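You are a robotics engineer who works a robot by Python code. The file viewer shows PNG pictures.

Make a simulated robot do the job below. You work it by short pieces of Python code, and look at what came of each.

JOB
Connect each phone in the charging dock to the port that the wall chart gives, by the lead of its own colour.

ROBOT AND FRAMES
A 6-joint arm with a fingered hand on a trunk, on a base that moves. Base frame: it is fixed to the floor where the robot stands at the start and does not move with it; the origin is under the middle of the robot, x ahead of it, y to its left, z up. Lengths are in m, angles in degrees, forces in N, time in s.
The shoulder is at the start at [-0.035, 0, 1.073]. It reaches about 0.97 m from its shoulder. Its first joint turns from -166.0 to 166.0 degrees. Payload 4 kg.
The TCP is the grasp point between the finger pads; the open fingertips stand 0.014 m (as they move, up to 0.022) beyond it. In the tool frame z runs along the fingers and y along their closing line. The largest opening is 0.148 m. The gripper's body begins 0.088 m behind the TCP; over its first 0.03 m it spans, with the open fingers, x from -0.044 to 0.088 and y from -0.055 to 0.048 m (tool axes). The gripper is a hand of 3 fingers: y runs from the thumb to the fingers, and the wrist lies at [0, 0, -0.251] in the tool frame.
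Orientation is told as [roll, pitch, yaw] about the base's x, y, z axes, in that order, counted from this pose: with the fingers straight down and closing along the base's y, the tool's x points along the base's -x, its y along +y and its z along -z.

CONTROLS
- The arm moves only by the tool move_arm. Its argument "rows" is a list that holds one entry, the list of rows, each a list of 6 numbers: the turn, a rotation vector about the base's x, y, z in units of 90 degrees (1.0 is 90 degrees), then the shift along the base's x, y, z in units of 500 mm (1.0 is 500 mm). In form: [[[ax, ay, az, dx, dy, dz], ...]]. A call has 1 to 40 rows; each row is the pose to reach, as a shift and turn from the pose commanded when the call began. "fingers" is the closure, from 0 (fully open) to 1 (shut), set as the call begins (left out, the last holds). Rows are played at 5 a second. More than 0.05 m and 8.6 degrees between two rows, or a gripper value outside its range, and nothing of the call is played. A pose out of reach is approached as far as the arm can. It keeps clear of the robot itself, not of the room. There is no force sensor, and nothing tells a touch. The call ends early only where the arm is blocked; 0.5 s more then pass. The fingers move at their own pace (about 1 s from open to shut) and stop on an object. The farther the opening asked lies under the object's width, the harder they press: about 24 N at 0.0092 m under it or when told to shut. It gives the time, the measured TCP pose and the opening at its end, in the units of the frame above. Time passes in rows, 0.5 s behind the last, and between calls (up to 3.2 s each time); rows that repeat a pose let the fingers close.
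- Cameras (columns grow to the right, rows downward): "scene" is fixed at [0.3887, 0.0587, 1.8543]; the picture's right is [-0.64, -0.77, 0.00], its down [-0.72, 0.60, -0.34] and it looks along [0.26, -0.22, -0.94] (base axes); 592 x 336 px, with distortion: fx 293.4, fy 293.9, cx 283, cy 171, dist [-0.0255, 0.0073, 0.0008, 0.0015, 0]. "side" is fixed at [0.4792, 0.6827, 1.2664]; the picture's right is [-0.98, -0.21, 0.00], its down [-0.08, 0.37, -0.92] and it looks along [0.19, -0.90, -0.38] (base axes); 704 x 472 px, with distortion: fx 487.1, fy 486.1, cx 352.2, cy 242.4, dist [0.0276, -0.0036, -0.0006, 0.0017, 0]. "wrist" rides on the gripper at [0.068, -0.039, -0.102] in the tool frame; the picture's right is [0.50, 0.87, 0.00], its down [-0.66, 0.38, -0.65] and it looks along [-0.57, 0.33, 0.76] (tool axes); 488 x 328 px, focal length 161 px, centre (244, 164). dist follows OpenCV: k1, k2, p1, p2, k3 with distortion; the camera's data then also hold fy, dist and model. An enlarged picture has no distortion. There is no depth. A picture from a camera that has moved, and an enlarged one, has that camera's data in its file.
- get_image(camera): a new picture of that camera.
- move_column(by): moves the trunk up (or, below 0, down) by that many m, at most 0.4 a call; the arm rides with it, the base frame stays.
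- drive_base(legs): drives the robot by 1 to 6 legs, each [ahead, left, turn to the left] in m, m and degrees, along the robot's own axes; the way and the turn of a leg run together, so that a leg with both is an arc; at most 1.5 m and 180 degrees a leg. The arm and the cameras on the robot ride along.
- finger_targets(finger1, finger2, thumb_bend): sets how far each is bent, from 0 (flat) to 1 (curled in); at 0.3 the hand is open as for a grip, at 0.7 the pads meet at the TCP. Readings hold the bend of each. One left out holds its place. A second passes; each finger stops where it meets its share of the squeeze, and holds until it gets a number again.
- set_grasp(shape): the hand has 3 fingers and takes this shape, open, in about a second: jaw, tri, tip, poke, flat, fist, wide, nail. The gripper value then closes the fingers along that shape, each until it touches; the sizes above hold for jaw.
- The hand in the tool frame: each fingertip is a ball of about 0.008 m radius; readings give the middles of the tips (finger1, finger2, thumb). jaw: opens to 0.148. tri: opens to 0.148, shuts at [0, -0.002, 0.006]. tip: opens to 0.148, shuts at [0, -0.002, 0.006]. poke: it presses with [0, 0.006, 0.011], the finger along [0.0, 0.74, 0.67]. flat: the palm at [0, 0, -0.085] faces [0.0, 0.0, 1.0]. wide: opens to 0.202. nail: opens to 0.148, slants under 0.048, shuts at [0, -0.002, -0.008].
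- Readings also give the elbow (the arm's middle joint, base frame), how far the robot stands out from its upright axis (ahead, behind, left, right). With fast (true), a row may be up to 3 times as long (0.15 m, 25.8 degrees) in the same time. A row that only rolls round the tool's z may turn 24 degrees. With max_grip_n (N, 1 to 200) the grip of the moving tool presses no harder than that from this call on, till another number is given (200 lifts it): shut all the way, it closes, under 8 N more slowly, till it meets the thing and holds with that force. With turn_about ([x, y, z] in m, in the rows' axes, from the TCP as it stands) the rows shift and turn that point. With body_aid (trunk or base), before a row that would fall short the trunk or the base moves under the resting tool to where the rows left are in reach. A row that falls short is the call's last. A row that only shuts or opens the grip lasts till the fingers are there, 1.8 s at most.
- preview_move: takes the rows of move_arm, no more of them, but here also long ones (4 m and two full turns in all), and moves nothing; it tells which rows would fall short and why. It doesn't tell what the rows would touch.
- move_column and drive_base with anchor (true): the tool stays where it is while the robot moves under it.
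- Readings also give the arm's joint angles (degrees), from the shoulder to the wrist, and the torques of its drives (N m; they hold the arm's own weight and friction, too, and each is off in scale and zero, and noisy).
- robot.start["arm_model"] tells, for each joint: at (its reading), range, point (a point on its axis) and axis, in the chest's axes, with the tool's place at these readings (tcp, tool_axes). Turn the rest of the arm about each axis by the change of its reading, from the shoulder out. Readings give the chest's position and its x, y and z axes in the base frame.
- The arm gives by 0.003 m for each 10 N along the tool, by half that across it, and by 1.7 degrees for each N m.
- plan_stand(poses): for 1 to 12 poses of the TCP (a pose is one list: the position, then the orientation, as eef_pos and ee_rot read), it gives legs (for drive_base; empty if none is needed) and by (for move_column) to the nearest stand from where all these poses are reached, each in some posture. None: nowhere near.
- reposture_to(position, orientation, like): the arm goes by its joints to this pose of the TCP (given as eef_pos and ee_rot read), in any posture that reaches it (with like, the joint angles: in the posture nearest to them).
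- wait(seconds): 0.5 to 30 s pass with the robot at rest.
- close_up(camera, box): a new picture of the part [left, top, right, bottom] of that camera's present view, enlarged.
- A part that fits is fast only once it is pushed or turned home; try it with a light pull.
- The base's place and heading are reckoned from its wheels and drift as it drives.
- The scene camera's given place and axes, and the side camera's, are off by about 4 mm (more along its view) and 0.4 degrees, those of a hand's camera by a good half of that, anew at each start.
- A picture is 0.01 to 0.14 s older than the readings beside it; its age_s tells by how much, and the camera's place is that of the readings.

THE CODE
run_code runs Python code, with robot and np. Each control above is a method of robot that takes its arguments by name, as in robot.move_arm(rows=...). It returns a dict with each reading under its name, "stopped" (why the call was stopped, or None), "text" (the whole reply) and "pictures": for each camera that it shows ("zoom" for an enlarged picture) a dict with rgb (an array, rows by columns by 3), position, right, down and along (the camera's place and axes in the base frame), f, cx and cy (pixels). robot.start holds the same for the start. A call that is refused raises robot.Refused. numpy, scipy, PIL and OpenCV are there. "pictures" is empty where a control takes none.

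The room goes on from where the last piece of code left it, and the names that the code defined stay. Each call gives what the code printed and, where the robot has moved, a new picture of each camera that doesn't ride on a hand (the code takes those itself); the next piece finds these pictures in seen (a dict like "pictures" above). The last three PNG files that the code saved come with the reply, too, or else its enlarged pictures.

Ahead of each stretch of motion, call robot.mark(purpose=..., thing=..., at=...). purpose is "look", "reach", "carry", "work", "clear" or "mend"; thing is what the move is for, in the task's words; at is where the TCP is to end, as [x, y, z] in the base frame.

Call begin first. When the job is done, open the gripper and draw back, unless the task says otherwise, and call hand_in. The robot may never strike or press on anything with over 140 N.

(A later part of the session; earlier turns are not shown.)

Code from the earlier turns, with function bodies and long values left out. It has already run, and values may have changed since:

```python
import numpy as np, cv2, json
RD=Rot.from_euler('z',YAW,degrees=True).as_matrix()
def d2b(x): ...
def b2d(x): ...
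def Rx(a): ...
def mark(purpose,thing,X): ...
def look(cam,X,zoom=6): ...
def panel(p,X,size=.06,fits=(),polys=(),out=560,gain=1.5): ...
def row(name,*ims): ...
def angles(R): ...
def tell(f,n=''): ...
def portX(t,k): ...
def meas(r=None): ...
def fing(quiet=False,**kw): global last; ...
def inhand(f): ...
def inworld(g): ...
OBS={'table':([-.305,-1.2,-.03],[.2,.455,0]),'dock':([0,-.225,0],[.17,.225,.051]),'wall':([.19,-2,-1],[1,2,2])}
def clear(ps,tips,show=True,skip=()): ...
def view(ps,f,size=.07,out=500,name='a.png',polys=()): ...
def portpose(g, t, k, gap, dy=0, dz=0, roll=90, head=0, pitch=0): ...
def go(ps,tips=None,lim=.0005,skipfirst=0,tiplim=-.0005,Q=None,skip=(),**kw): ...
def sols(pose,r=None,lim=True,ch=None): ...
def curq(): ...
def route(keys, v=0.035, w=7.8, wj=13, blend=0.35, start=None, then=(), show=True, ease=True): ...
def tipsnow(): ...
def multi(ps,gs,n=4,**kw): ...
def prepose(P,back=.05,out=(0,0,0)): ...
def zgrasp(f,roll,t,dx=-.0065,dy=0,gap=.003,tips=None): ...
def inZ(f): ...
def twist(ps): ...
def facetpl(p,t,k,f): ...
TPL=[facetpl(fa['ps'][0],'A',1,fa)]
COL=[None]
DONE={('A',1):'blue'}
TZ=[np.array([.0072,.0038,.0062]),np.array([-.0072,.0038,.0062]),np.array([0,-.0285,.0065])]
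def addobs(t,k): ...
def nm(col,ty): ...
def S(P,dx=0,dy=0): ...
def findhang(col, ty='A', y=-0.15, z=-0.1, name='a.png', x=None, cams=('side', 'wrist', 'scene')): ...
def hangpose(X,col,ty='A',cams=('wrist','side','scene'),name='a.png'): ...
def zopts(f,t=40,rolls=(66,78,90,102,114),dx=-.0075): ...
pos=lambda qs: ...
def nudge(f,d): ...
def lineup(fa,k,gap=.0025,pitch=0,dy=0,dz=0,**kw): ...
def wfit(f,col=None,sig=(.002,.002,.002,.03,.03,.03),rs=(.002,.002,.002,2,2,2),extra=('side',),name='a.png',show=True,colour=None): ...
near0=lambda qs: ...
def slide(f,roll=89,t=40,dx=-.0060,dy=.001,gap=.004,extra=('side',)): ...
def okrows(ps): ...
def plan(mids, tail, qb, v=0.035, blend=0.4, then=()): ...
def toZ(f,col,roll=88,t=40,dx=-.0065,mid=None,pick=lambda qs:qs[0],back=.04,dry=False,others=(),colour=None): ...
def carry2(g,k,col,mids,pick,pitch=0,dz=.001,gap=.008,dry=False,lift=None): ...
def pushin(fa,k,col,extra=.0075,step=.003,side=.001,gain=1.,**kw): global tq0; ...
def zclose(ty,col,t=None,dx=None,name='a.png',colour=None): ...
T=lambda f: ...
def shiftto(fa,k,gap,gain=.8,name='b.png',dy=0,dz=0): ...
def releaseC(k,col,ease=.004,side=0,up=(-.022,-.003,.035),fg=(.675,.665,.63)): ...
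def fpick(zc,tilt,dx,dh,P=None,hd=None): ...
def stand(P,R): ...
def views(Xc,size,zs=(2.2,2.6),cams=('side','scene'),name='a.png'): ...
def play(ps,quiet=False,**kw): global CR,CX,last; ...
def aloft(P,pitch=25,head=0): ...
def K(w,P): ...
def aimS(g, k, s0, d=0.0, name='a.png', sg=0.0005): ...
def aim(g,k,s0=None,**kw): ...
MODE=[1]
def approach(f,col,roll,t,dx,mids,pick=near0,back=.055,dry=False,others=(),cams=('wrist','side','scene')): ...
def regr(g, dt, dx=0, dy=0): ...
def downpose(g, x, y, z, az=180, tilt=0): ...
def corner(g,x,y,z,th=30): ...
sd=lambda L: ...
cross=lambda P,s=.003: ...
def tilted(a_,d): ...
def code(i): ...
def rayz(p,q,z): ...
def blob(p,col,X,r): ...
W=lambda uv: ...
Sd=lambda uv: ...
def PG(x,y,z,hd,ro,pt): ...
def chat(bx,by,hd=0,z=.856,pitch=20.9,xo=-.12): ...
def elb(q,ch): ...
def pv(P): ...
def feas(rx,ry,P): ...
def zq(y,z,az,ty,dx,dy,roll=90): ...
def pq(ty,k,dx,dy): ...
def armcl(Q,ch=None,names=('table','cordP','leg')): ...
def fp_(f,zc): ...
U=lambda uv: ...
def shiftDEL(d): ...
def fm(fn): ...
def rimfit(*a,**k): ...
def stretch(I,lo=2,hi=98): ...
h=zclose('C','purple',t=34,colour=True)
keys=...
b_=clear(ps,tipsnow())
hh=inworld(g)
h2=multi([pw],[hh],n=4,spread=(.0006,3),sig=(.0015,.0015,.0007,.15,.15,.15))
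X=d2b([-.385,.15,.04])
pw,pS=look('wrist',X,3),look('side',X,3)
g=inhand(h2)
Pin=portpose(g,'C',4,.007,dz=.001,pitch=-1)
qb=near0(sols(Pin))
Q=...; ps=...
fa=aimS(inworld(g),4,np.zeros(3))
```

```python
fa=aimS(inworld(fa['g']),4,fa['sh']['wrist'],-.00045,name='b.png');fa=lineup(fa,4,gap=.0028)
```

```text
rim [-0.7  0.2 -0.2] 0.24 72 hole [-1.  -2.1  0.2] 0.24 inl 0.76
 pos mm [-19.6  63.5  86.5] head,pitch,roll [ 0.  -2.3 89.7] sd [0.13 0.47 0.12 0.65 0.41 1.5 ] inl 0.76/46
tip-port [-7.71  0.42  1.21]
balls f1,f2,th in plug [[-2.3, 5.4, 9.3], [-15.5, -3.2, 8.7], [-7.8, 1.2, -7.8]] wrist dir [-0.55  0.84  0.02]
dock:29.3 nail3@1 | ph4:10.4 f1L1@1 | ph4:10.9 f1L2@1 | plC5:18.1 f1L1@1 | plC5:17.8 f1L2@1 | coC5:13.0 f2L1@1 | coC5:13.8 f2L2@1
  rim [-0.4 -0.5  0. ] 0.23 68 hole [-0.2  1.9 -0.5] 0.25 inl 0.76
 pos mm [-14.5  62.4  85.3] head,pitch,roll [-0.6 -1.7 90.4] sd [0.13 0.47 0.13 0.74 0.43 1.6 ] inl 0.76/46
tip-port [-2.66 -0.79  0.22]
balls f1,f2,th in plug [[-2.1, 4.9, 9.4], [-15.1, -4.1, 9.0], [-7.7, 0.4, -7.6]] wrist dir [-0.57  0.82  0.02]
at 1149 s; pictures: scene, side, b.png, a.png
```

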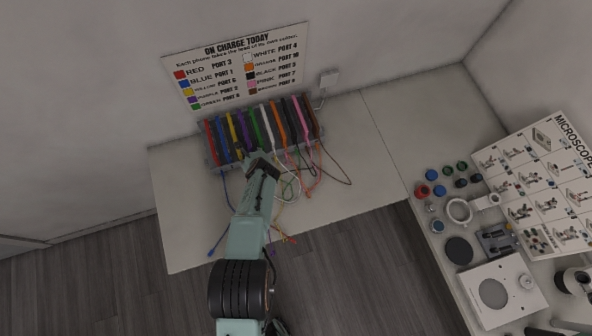

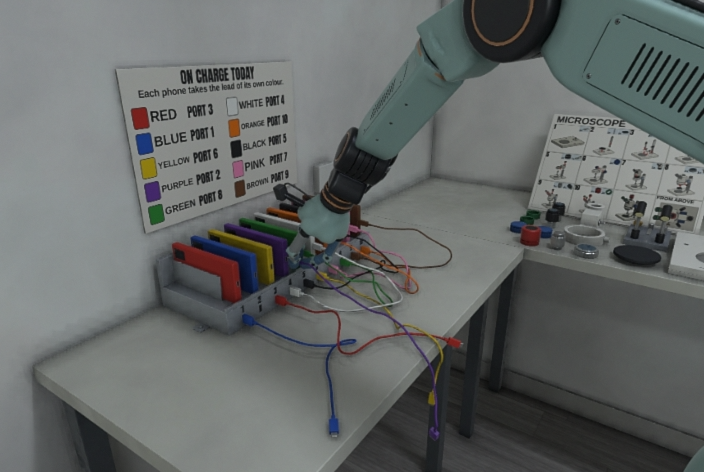

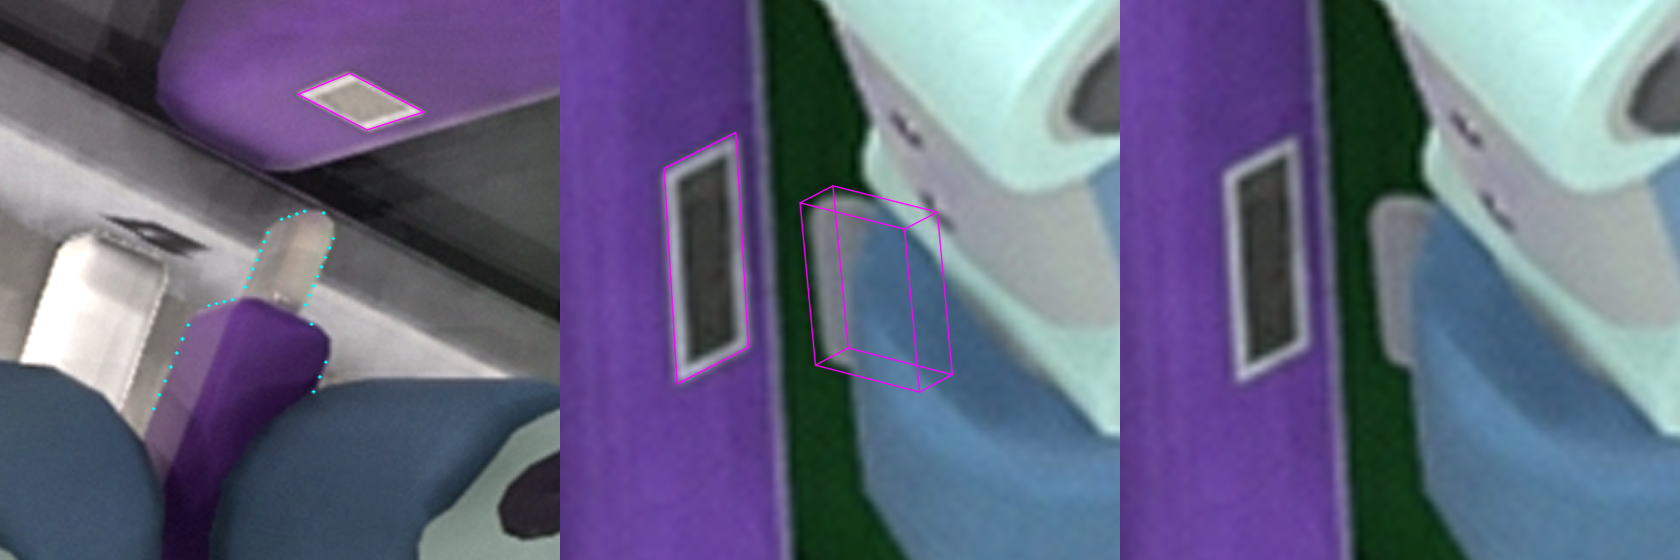

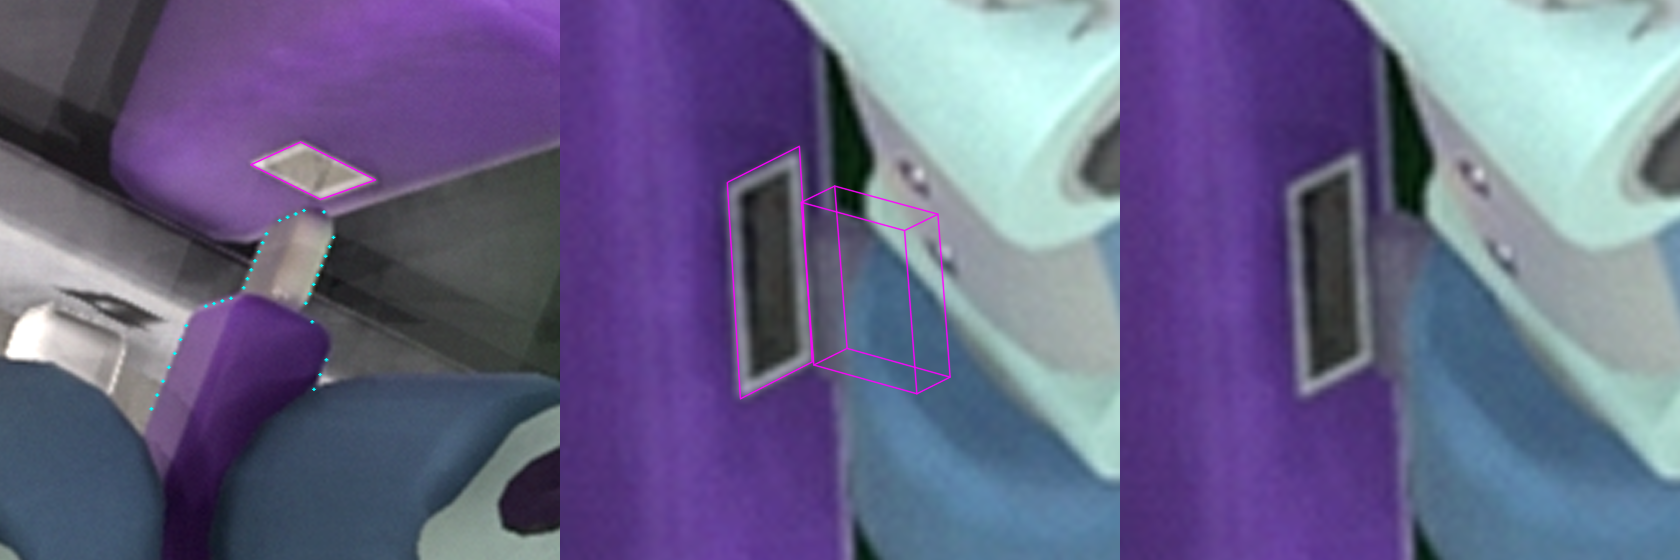

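```python
fa=aimS(inworld(fa['g']),4,fa['sh']['wrist'],.00085,name='b.png');fa=shiftto(fa,4,.002,gain=.8,name='a.png')
```

```text
rim [-0.4 -0.5  0. ] 0.23 63 hole [ 0.4  3.3 -0.8] 0.25 inl 0.72
 pos mm [-14.3  62.2  84.4] head,pitch,roll [-0.4 -1.4 90.7] sd [0.14 0.47 0.13 0.73 0.48 1.72] inl 0.72/46
tip-port [-2.41 -0.96 -0.56]
balls f1,f2,th in plug [[-2.4, 5.9, 9.2], [-15.4, -3.1, 8.7], [-7.9, 1.3, -7.8]] wrist dir [-0.57  0.82  0.02]
  rim [-0.3 -0.3 -0. ] 0.24 53 hole [ 1.4  2.  -0.2] 0.26 inl 0.83
 pos mm [-13.8  63.3  85.2] head,pitch,roll [-0.8 -2.5 90.3] sd [0.12 0.45 0.12 0.67 0.38 1.36] inl 0.83/47
tip-port [-1.99 -0.02 -0.14]
balls f1,f2,th in plug [[-2.4, 5.4, 9.3], [-15.2, -3.8, 8.9], [-8.0, 0.8, -7.7]] wrist dir [-0.58  0.81  0.03]
at 1149 s; pictures: scene, side, b.png, a.png
```

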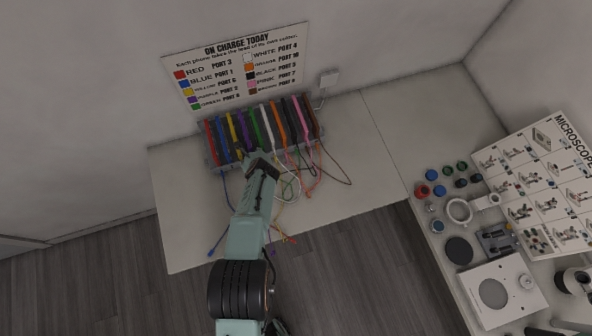

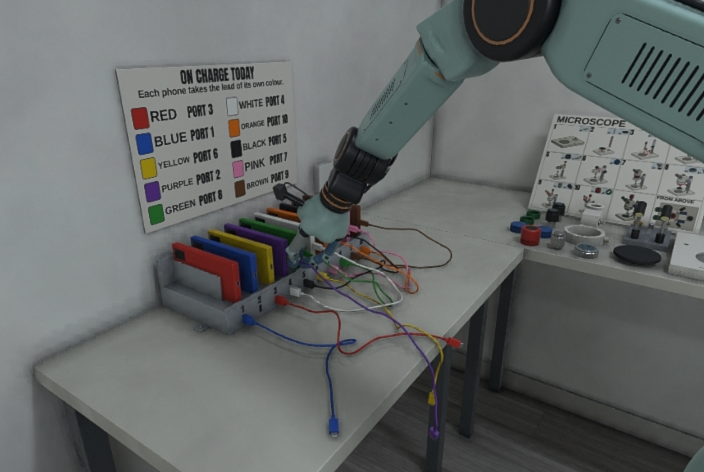

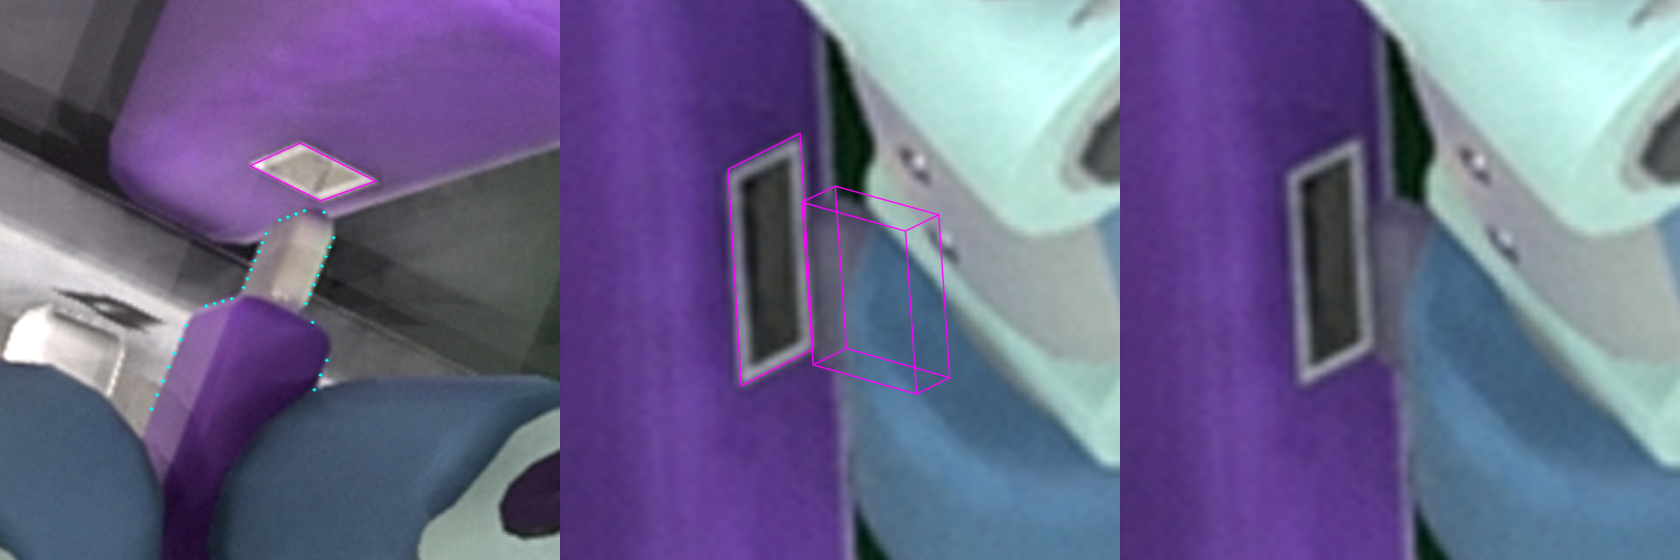

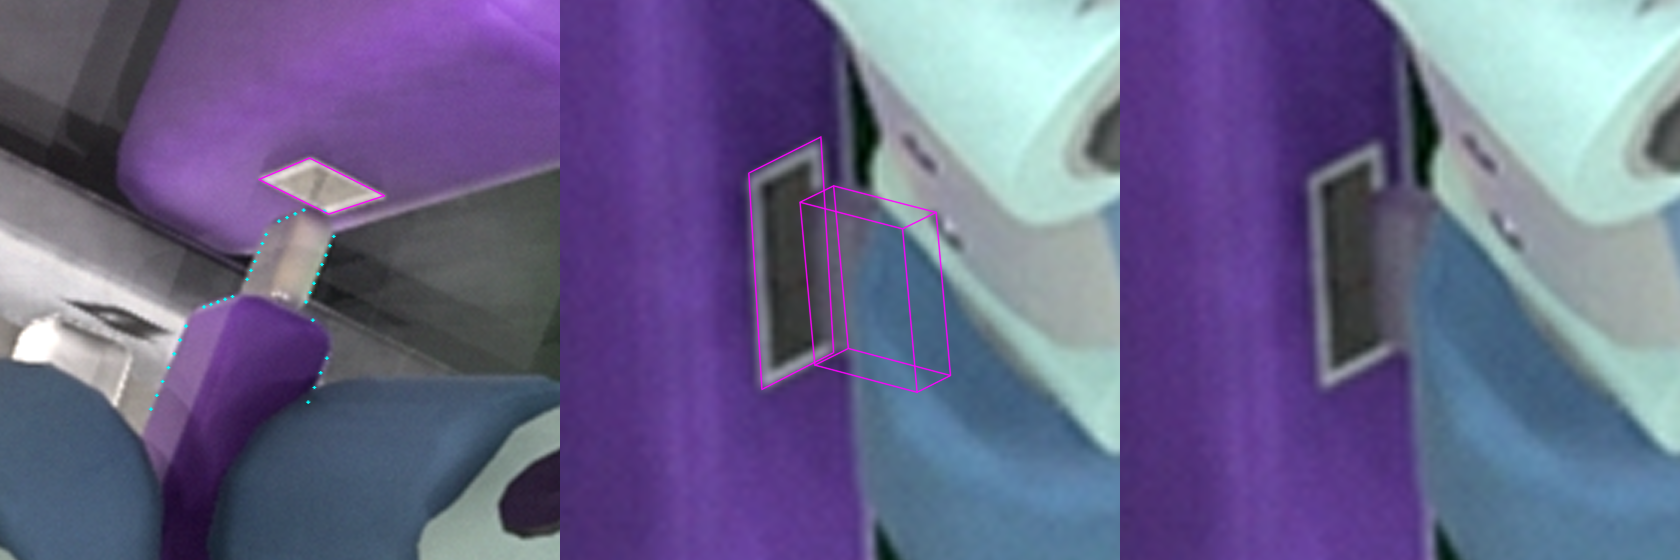

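```python
fa=dict(fa,X=fa['X']+np.array([0,0,.0004]));TPL[0]=facetpl(fa['ps'][0],'C',4,fa)
h=pushin(fa,4,'purple',extra=.0085,side=.004,gain=.6,step=.0025)
```

```text
t 1151.2  D [-8.6 56.6 92.3] read-cmd [-4.9  0.4  0.8] bend [0.7, 0.68, 0.69] tips [[6.2, 6.4, 6.3], [-10.1, 6.0, 6.0], [-0.2, -11.3, 7.6]] F [-11.2   1.3  -1.2]
  rim weak 0 4
tip-port [6.5 0.6 0.3] [ 8.6  0.5 90.6] shift [-6.3 -0.3 -0. ] inl 0.38/24 rim 0.00/4 best [(6.4, 12, 1.96), (5.9, 12, 1.96), (6.4, 10, 1.93)]
balls f1,f2,th in plug [[-2.8, 5.5, 10.9], [-16.3, -3.0, 7.7], [-4.2, 1.6, -7.5]] wrist dir [-0.54  0.84 -0.07]
balls f1,f2,th in plug [[-2.8, 5.5, 10.9], [-16.3, -3.0, 7.7], [-4.2, 1.6, -7.5]] wrist dir [-0.54  0.84 -0.07]
at 1151 s; pictures: scene, side, a.png
```

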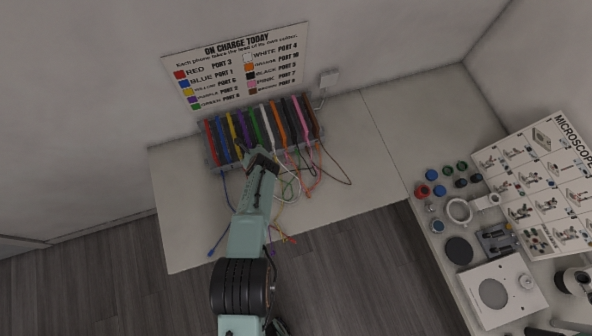

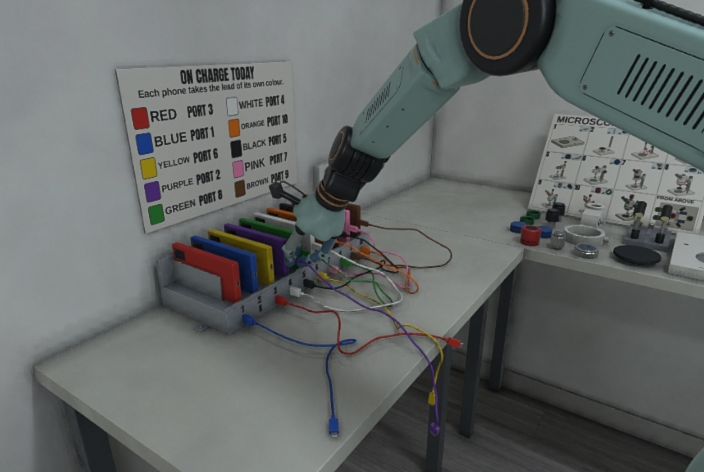

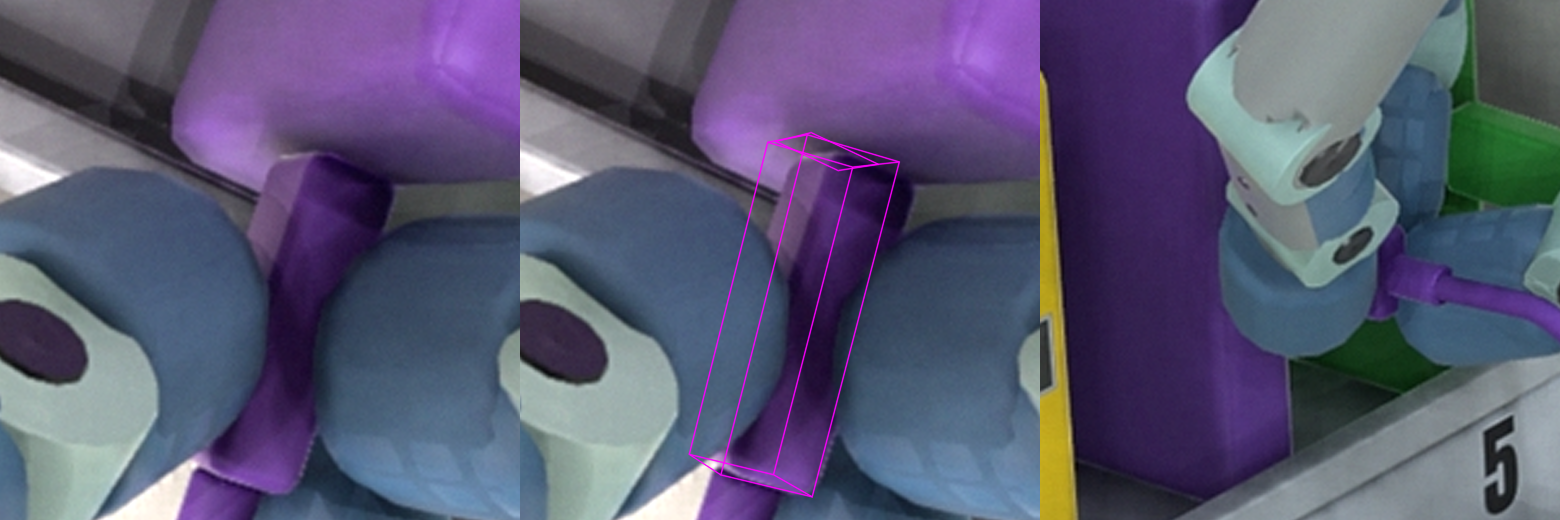

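```python
X0,R0c=meas();play([(X0+RD@np.array([.0007,.001,0]),R0c),(X0+RD@np.array([.0013,.002,0]),R0c)])
Xv=portX('C',4)-RD[:,0]*.008;row('b.png',panel(look('wrist',Xv,4.6),Xv,.04,out=450,gain=1.8))
fs=releaseC(4,'purple',ease=.006,side=.002)
```

```text
t 1152.1  D [-7.3 58.6 92.3] read-cmd [-4.8  1.1 -0.3] bend [0.7, 0.68, 0.68] tips [[6.7, 5.7, 4.8], [-8.3, 7.6, 7.3], [0.0, -12.3, 6.4]] F [-8.9  0.2 -2.3]
dock:26.5 nail2@0 | ph4:4.4 f1L1@0 | ph4:1.9 f1L2@0 | plC5:19.8 f1L1@0 | plC5:18.5 f1L2@0 | coC5:10.1 f2L1@0 | coC5:10.8 f2L2@1
seat C 4 depth 6.4 of 6.4 [-0.1 -0.4] [-4.  -1.5 91.3] inl 0.64/53
at 1155 s; pictures: scene, side, b.png, a.png
```

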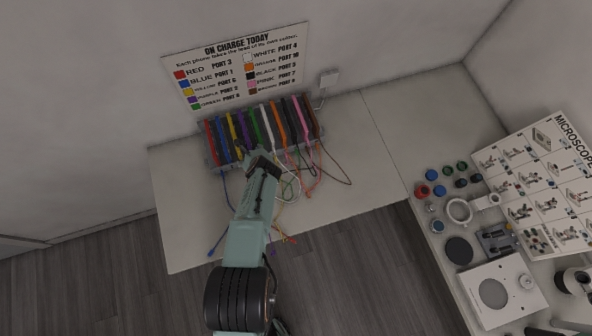

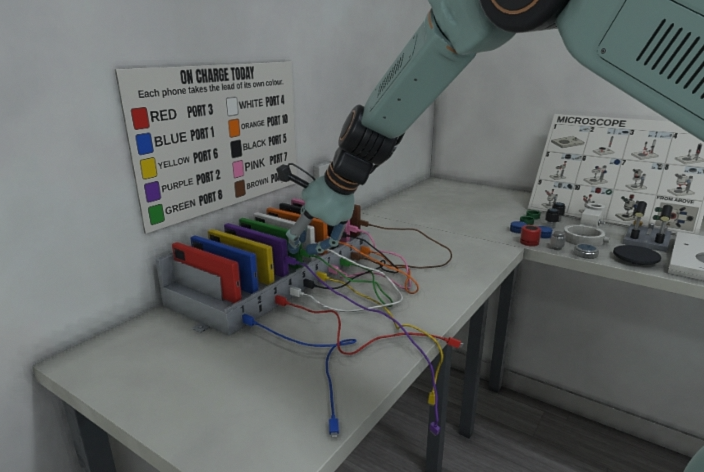

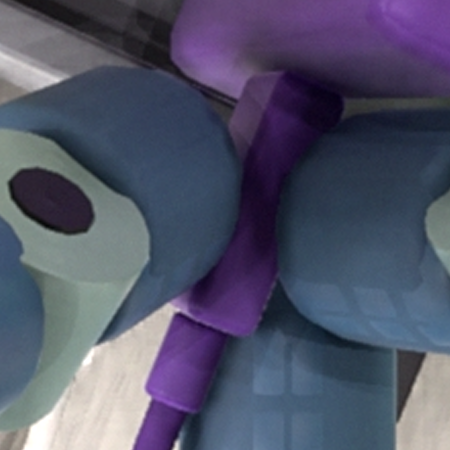

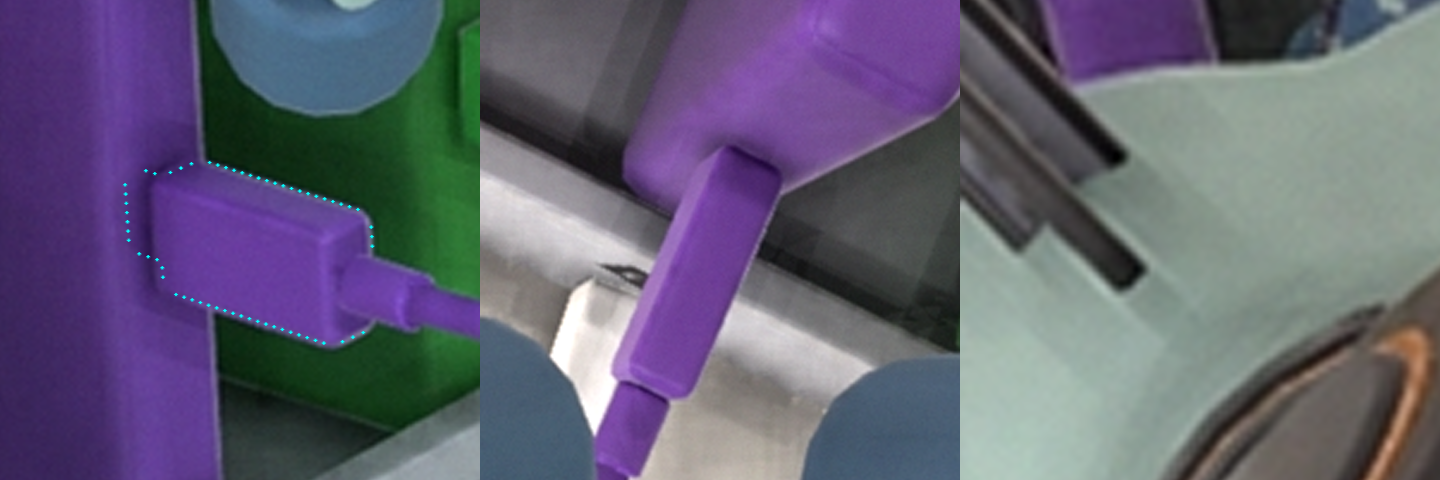

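```python
DONE[('C',4)]='purple';addobs('C',4)
Xh=findhang('purple','A',y=.1,z=-.13,name='b.png',cams=('side','scene'));f=hangpose(Xh,'purple','A',cams=('side','scene'));zopts(f,40,(78,84,90,96,102),-.0065);print(curq().round())
```

```text
at [-333.   91. -131.] score 0.009 2
 pos mm [-332.8   90.9 -132.5] head,pitch,roll [ -59.6  -63.  -136.1] sd [1.35 0.25 0.47 0.98 0.3  0.46] inl 0.63/87
[[0.0, -0.0, -0.0]] axes [[0.23, -0.39, -0.89], [-0.93, 0.17, -0.32]]
0 78 (10.8, 'f3L2', 'yelC') [[21, 92, 113, -147, 98, 93], [21, 92, 113, 33, -98, -87]] wrist [-0.53  0.24 -0.06]
0 84 (9.1, 'f3L2', 'yelC') [[25, 93, 114, -156, 101, 88], [25, 93, 114, 24, -101, -92]] wrist [-0.54  0.22 -0.05]
0 90 (7.0, 'f3L2', 'yelC') [[30, 92, 116, 15, -102, -98]] wrist [-0.55  0.21 -0.05]
0 96 (4.2, 'f3L1', 'yelC') [[34, 92, 117, 6, -103, -105]] wrist [-0.56  0.19 -0.04]
0 102 (1.6, 'f3L1', 'yelC') [[39, 91, 118, -3, -101, -112]] wrist [-0.56  0.17 -0.03]
[41. 50. 76. 41. 23. 40.]
at 1155 s; pictures: b.png, a.png
```

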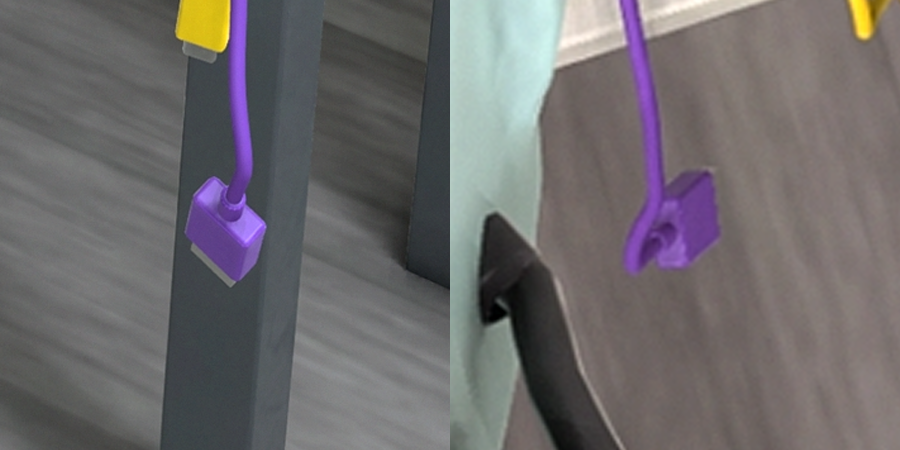

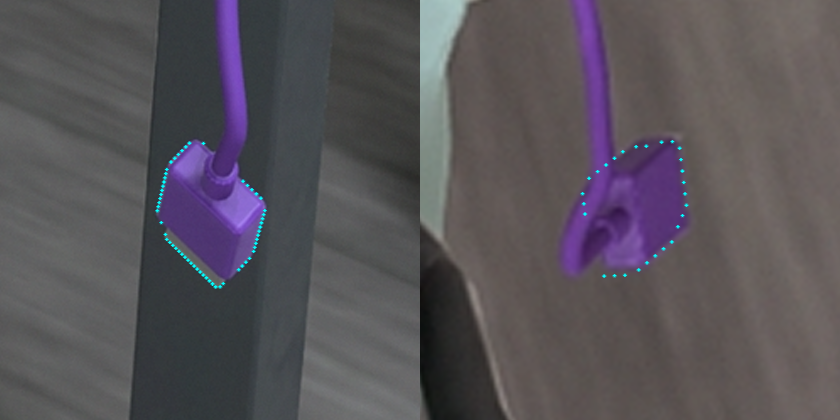

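```python
fA_=f;XhY=findhang('yellow','C',y=.035,z=-.12,name='c.png',cams=('side','scene'));fY=hangpose(XhY,'yellow','C',cams=('side','scene'),name='b.png');COL[0]='purple'
pS,pC=look('side',fA_['X'],6),look('scene',fA_['X'],6)
f=multi([pS,pC],[fA_]+[dict(fA_,R=fA_['R']@Rx(a),X=fA_['X']+pS['along']*b) for a in (-12,0,12) for b in (0,.002)],n=3,spread=(.0006,3),off=.001);tell(f);print((RD.T@f['R']).T[:2].round(2).tolist());view([pS,pC],f,.06,out=420,name='a.png')
OBS['yelC']=([-.335,.03,-.10],[-.305,.055,.0]);OBS['cordP']=([-.352,.085,-.09],[-.29,.11,.03])
mids=[(0,(-.10,.065,.165)),(.2,(-.335,.12,.115)),(.6,(-.42,.135,-.02))]
for roll in (84,90):
    Pp=prepose(zgrasp(f,roll,39.5,dx=-.0065,gap=.005,tips=TZ),.035);print(roll,S(Pp))
    try: toZ(f,'purple',roll,39.5,-.0065,mid=mids,pick=near0,dry=True,others=[fY],back=.035)
    except Exception as e: print(e)
```

```text
at [-297.   26. -135.] score 0.0085 2
 pos mm [-296.8   25.8 -132.5] head,pitch,roll [ -40.   -82.2 -140.3] sd [1.06 0.17 1.   2.03 0.75 0.34] inl 0.67/81
[[0.0, -0.4, 0.0]] axes [[0.1, -0.09, -0.99], [-0.98, -0.18, -0.09]]
 pos mm [-332.6   90.4 -133.1] head,pitch,roll [ -59.4  -63.  -136.2] sd [1.11 0.21 0.4  1.15 0.33 0.38] inl 0.68/87
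[[0.23, -0.39, -0.89], [-0.93, 0.16, -0.31]]
84 [[22, 94, 119, -152, 106, 92], [22, 94, 119, 28, -106, -88]]
rows 32 variant 0 7.8 from [41. 23. 40.] to [  28. -106.  -88.] twist (183, 191) q3 145.0
plug (np.float64(0.0131), 'nail2', 30) (np.float64(0.3191), 'f2L1', 2) at grasp (15.7, 'f2L1', 'cordP') [((np.float64(0.081), 'nail3', 31), (np.float64(0.0517), 'nail3', 0))]
coC4:25.1 nail2@0 | cordP:20.2 f2L1@29 | cordP:13.4 f2L2@28
not played
90 [[28, 94, 120, 17, -108, -96]]
rows 32 variant -1 7.8 from [41. 23. 40.] to [  17. -108.  -96.] twist (188, 199) q3 144.0
plug (np.float64(0.0132), 'nail2', 31) (np.float64(0.3174), 'f2L1', 2) at grasp (15.1, 'f3L1', 'cordP') [((np.float64(0.0792), 'nail3', 31), (np.float64(0.0518), 'nail3', 0))]
coC4:25.3 nail2@0 | cordP:20.4 f2L1@29 | cordP:13.7 nail2@28
not played
at 1155 s; pictures: scene, side, c.png, b.png, a.png
```

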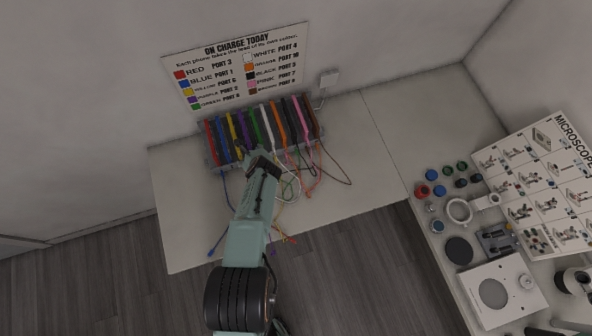

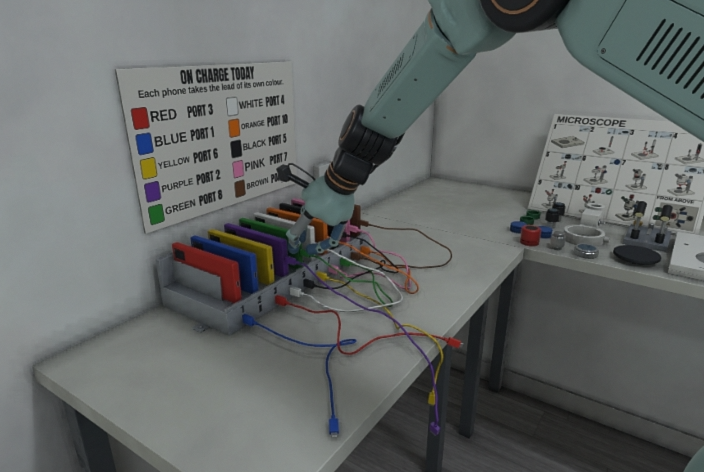

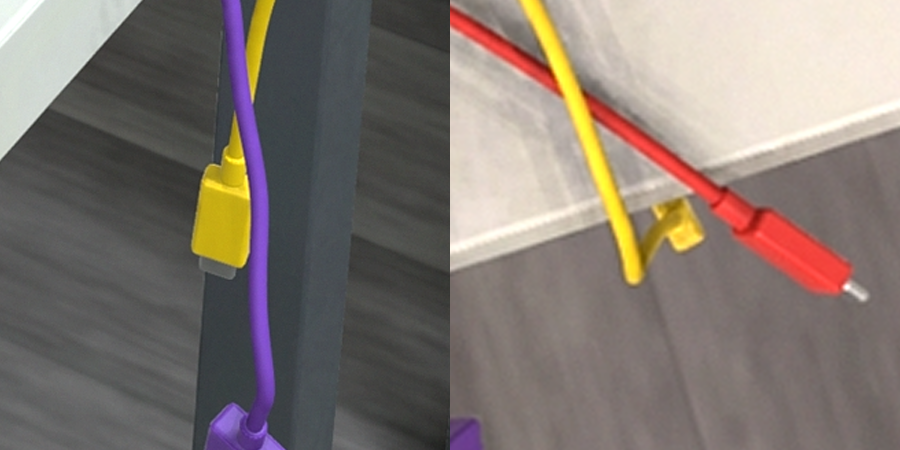

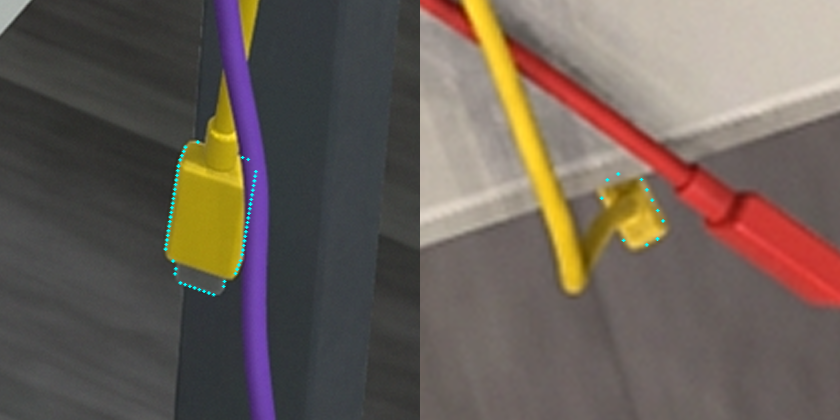

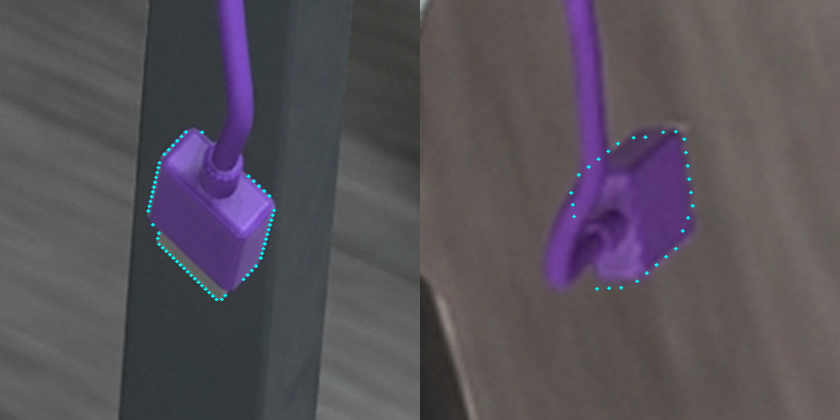

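```python
f=toZ(f,'purple',86,39.5,-.0065,mid=mids,pick=near0,back=.035,colour=True)
```

```text
rows 32 variant -1 7.8 from [41. 23. 40.] to [  24. -107.  -91.] twist (184, 195) q3 144.0
plug (np.float64(0.0131), 'nail2', 31) (np.float64(0.3179), 'f2L1', 2) at grasp (16.1, 'f3L1', 'cordP') []
coC4:25.2 nail2@0 | cordP:20.5 f2L1@29 | cordP:13.4 nail2@28
t 1163.1  D [-364.7  122.4 -118.8] read-cmd [ 0.   1.1 -0.2] bend [0.7, 0.69, 0.59] tips [[6.9, 3.9, 6.2], [-8.6, 4.0, 5.3], [-0.2, -28.0, 5.8]] F [ 25.4 -12.1 -11.2]
 pos mm [-332.    90.  -134.1] head,pitch,roll [ -58.1  -61.9 -135.3] sd [0.54 1.45 0.13 0.46 0.19 1.92] inl 0.75/103
  moved [ 1.1 -0.2  0.2]
balls f1,f2,th in plug [[-25.3, 29.8, 19.4], [-37.6, 20.4, 18.7], [-31.0, 28.1, -12.8]] wrist dir [-0.65  0.76  0.06]
at 1163 s; pictures: scene, side, a.png
```

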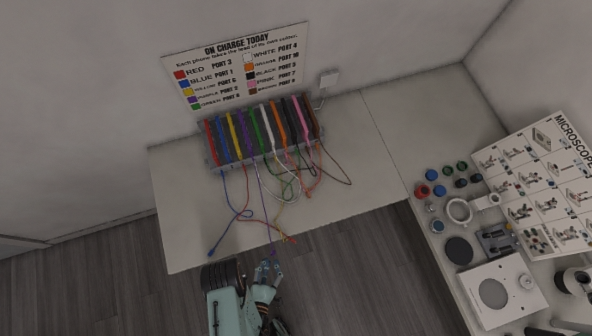

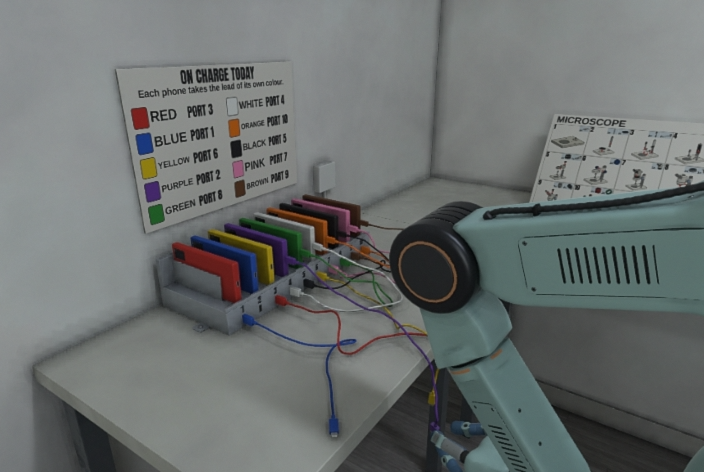

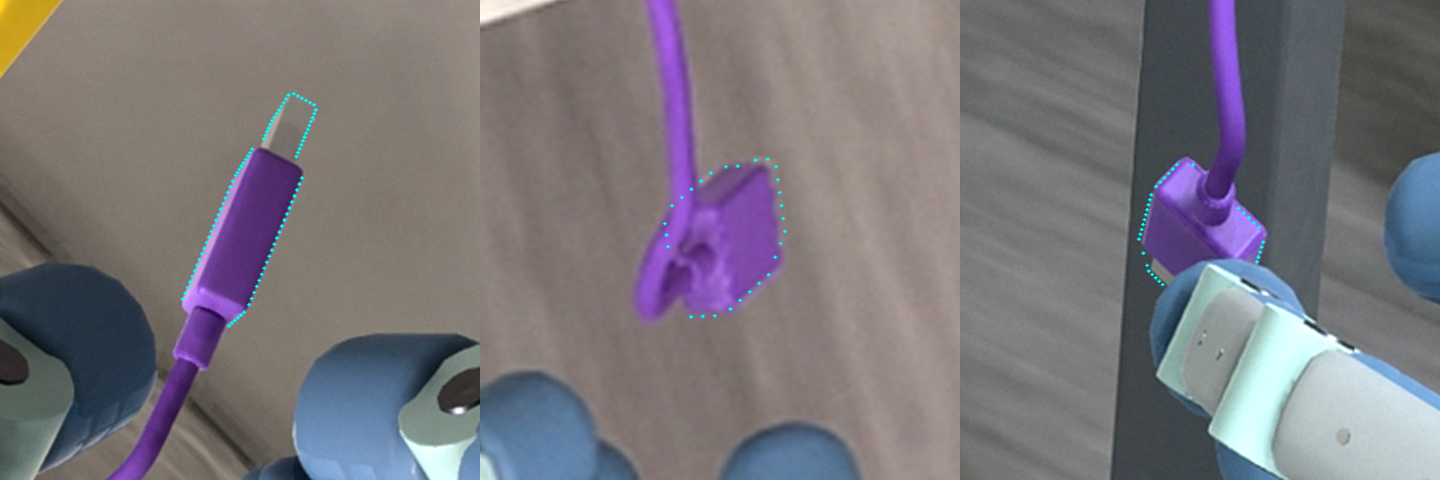

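```python
OBS.pop('cordP');f=slide(f,89,39.5,-.0066,dy=.0012,extra=('side','scene'))
def sq(f): X0,R0c=meas();B=np.array([f['R'].T@(X0+R0c@np.array(t_)-f['X']) for t_ in tipsnow()]);return ((B[0]+B[1])/2+B[2])/2
print(sq(f)*1e3)
```

```text
(np.float64(0.0038), 'f3L2', 3)
yelC:21.5 f3L1@4 | yelC:21.5 f3L2@4
 pos mm [-332.7   90.1 -134.5] head,pitch,roll [ -59.   -62.3 -135.8] sd [0.14 0.61 0.12 0.33 0.2  0.86] inl 0.78/102
  moved [0.1 0.8 0.1]
balls f1,f2,th in plug [[-1.4, 4.6, 16.0], [-14.0, -4.4, 16.0], [-7.3, 1.1, -15.9]] wrist dir [-0.63  0.78  0.02]
[-7.5035  0.5803  0.0699]
at 1164 s; pictures: scene, side, a.png
```

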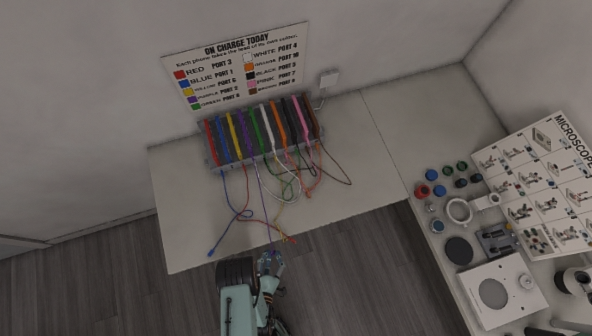

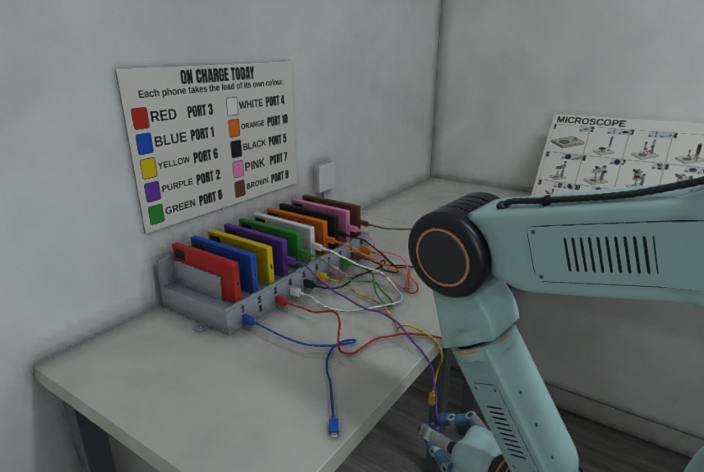

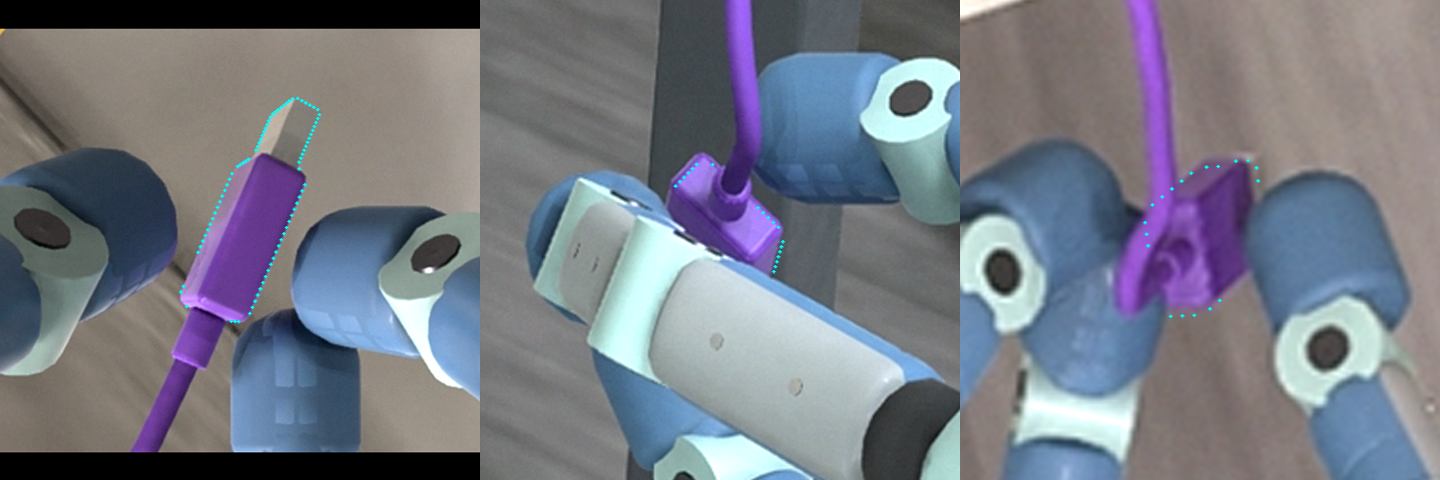

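```python
nudge(f,[.0006,.0005,0]);h=zclose('A','purple',t=40,colour=True);g=inhand(h);tn=tipsnow()
for gap in (.008,-.009): P=portpose(g,'A',2,gap,pitch=1);print(gap,S(P),end=' ');clear([P],tn)
MODE[0]=0;print(curq().round())
mids=[(.05,(-.385,.115,-.055)),(.35,(-.35,.12,.08)),(.7,(-.225,.14,.13)),(.92,(-.12,.147,.09))]
ps=carry2(g,2,'purple',mids,pos,pitch=1,dry=True);print(max(np.linalg.norm(b2d(p[0])-[-.02,.063,.085]) for p in ps))
```

```text
t 1166.2  D [-337.1  106.1 -131.5] read-cmd [ 1.1  1.7 -0.1] bend [0.68, 0.68, 0.7] tips [[7.9, 8.2, 6.4], [-7.0, 7.8, 5.4], [-0.1, -9.8, 8.1]] F [ 22.9  -9.8 -10.1]
inl 0.79/72
balls f1,f2,th in plug [[1.8, 3.9, 9.6], [-10.8, -4.1, 9.0], [-3.8, -1.5, -8.6]] wrist dir [-0.59  0.81  0.03]
0.008 [[33, 58, 83, 102, 11, -18], [33, 58, 83, -78, -11, 162]] table:3.5 f2L1@0 | table:2.8 nail3@0 | dock:11.9 f1L1@0 | dock:12.4 f1L2@0 | ph2:19.8 f1L1@0 | ph2:20.3 f1L2@0 | plA1:11.7 f3L1@0 | plA1:12.2 f3L2@0 | coA1:5.4 f3L1@0 | coA1:5.9 f3L2@0 | plA3:17.0 f1L1@0 | plA3:16.8 f1L2@0 | coA3:14.3 f2L1@0 | coA3:14.8 f2L2@0
-0.009 [[33, 60, 78, 88, 11, -3]] table:3.5 f2L1@0 | table:2.8 nail3@0 | dock:-5.1 f1L1@0 | dock:-4.6 f1L2@0 | ph2:5.1 f1L1@0 | ph2:5.6 f1L2@0 | plA1:3.3 f3L1@0 | plA1:3.8 f3L2@0 | coA1:5.4 f3L1@0 | coA1:5.9 f3L2@0 | plA3:17.0 f1L1@0 | plA3:16.8 f1L2@0 | coA3:12.0 f2L1@0 | coA3:14.8 f2L2@0
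[  30.   94.  114.   15. -104.  -98.]
rows 31 variant 0 7.8 from [  15. -104.  -98.] to [101.  11. -17.] twist (187, 198) q3 144.0
[[[2, -4, -9], [-10, 2, -3]], [[0, -3, -9], [-10, 3, -1]], [[0, -2, -10], [-9, 5, -1]], [[1, 0, -10], [-7, 7, 0]], [[3, 2, -9], [-5, 9, 1]], [[5, 3, -8], [-2, 9, 2]], [[7, 4, -6], [-1, 9, 5]], [[9, 3, -4], [1, 7, 7]], [[10, 2, -2], [1, 4, 9]], [[10, 1, -1], [0, 1, 10]], [[10, 0, 0], [0, 0, 10]]]
table:4.5 f2L1@30 | table:3.8 nail3@30 | dock:11.9 f1L1@30 | dock:12.4 f1L2@30 | ph2:19.7 f1L1@30 | ph2:20.2 f1L2@30 | plA1:11.7 f3L1@30 | plA1:12.2 f3L2@30 | coA1:5.9 f3L1@30 | coA1:6.4 f3L2@30 | plA3:17.6 f1L1@30 | plA3:17.3 f1L2@30 | coA3:14.3 f2L1@30 | coA3:14.8 f2L2@30 | yelC:27.9 f3L1@0 | yelC:28.4 f3L2@0
0.3883992479490621
at 1166 s; pictures: scene, side, a.png
```

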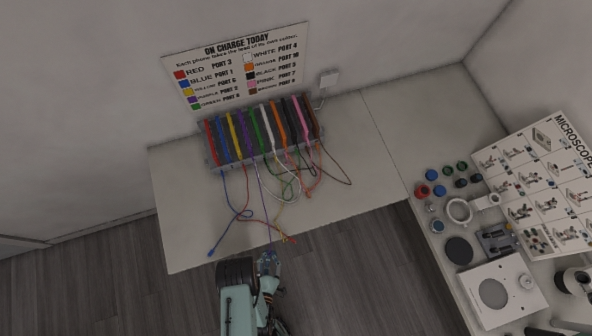

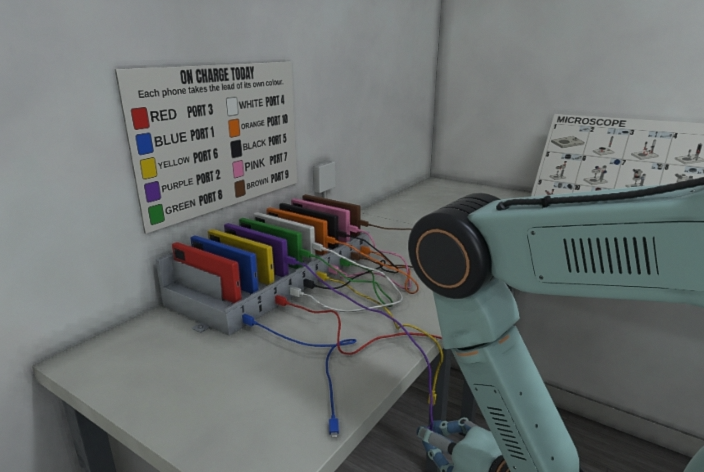

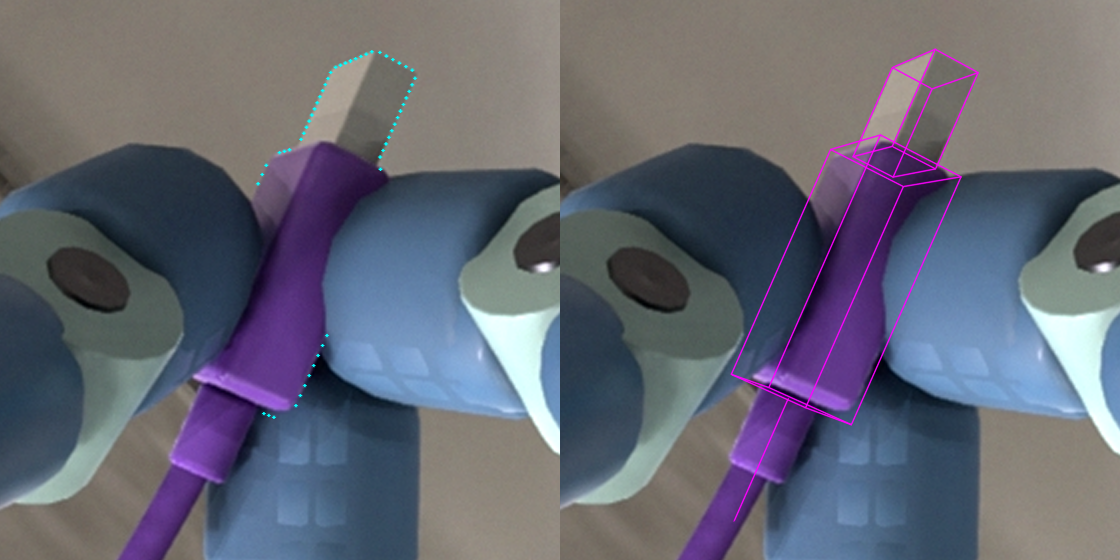

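```python
mark('mend',nm('purple','A'),meas()[0]);fing(thumb_bend=.625,quiet=True)
f=wfit(f,'purple',extra=('side',));print(sq(f)*1e3)
```

```text
pos mm [-332.6   91.8 -133.2] head,pitch,roll [ -61.9  -62.2 -138.2] sd [0.11 0.57 0.12 0.4  0.22 0.84] inl 0.76/90
  moved [-1.8 -0.2  1.1]
balls f1,f2,th in plug [[1.2, 6.1, 15.4], [-10.6, -3.6, 14.5], [-4.0, 2.6, -13.3]] wrist dir [-0.62  0.79  0.01]
[-4.3893  1.9322  0.8457]
at 1168 s; pictures: scene, side, a.png
```

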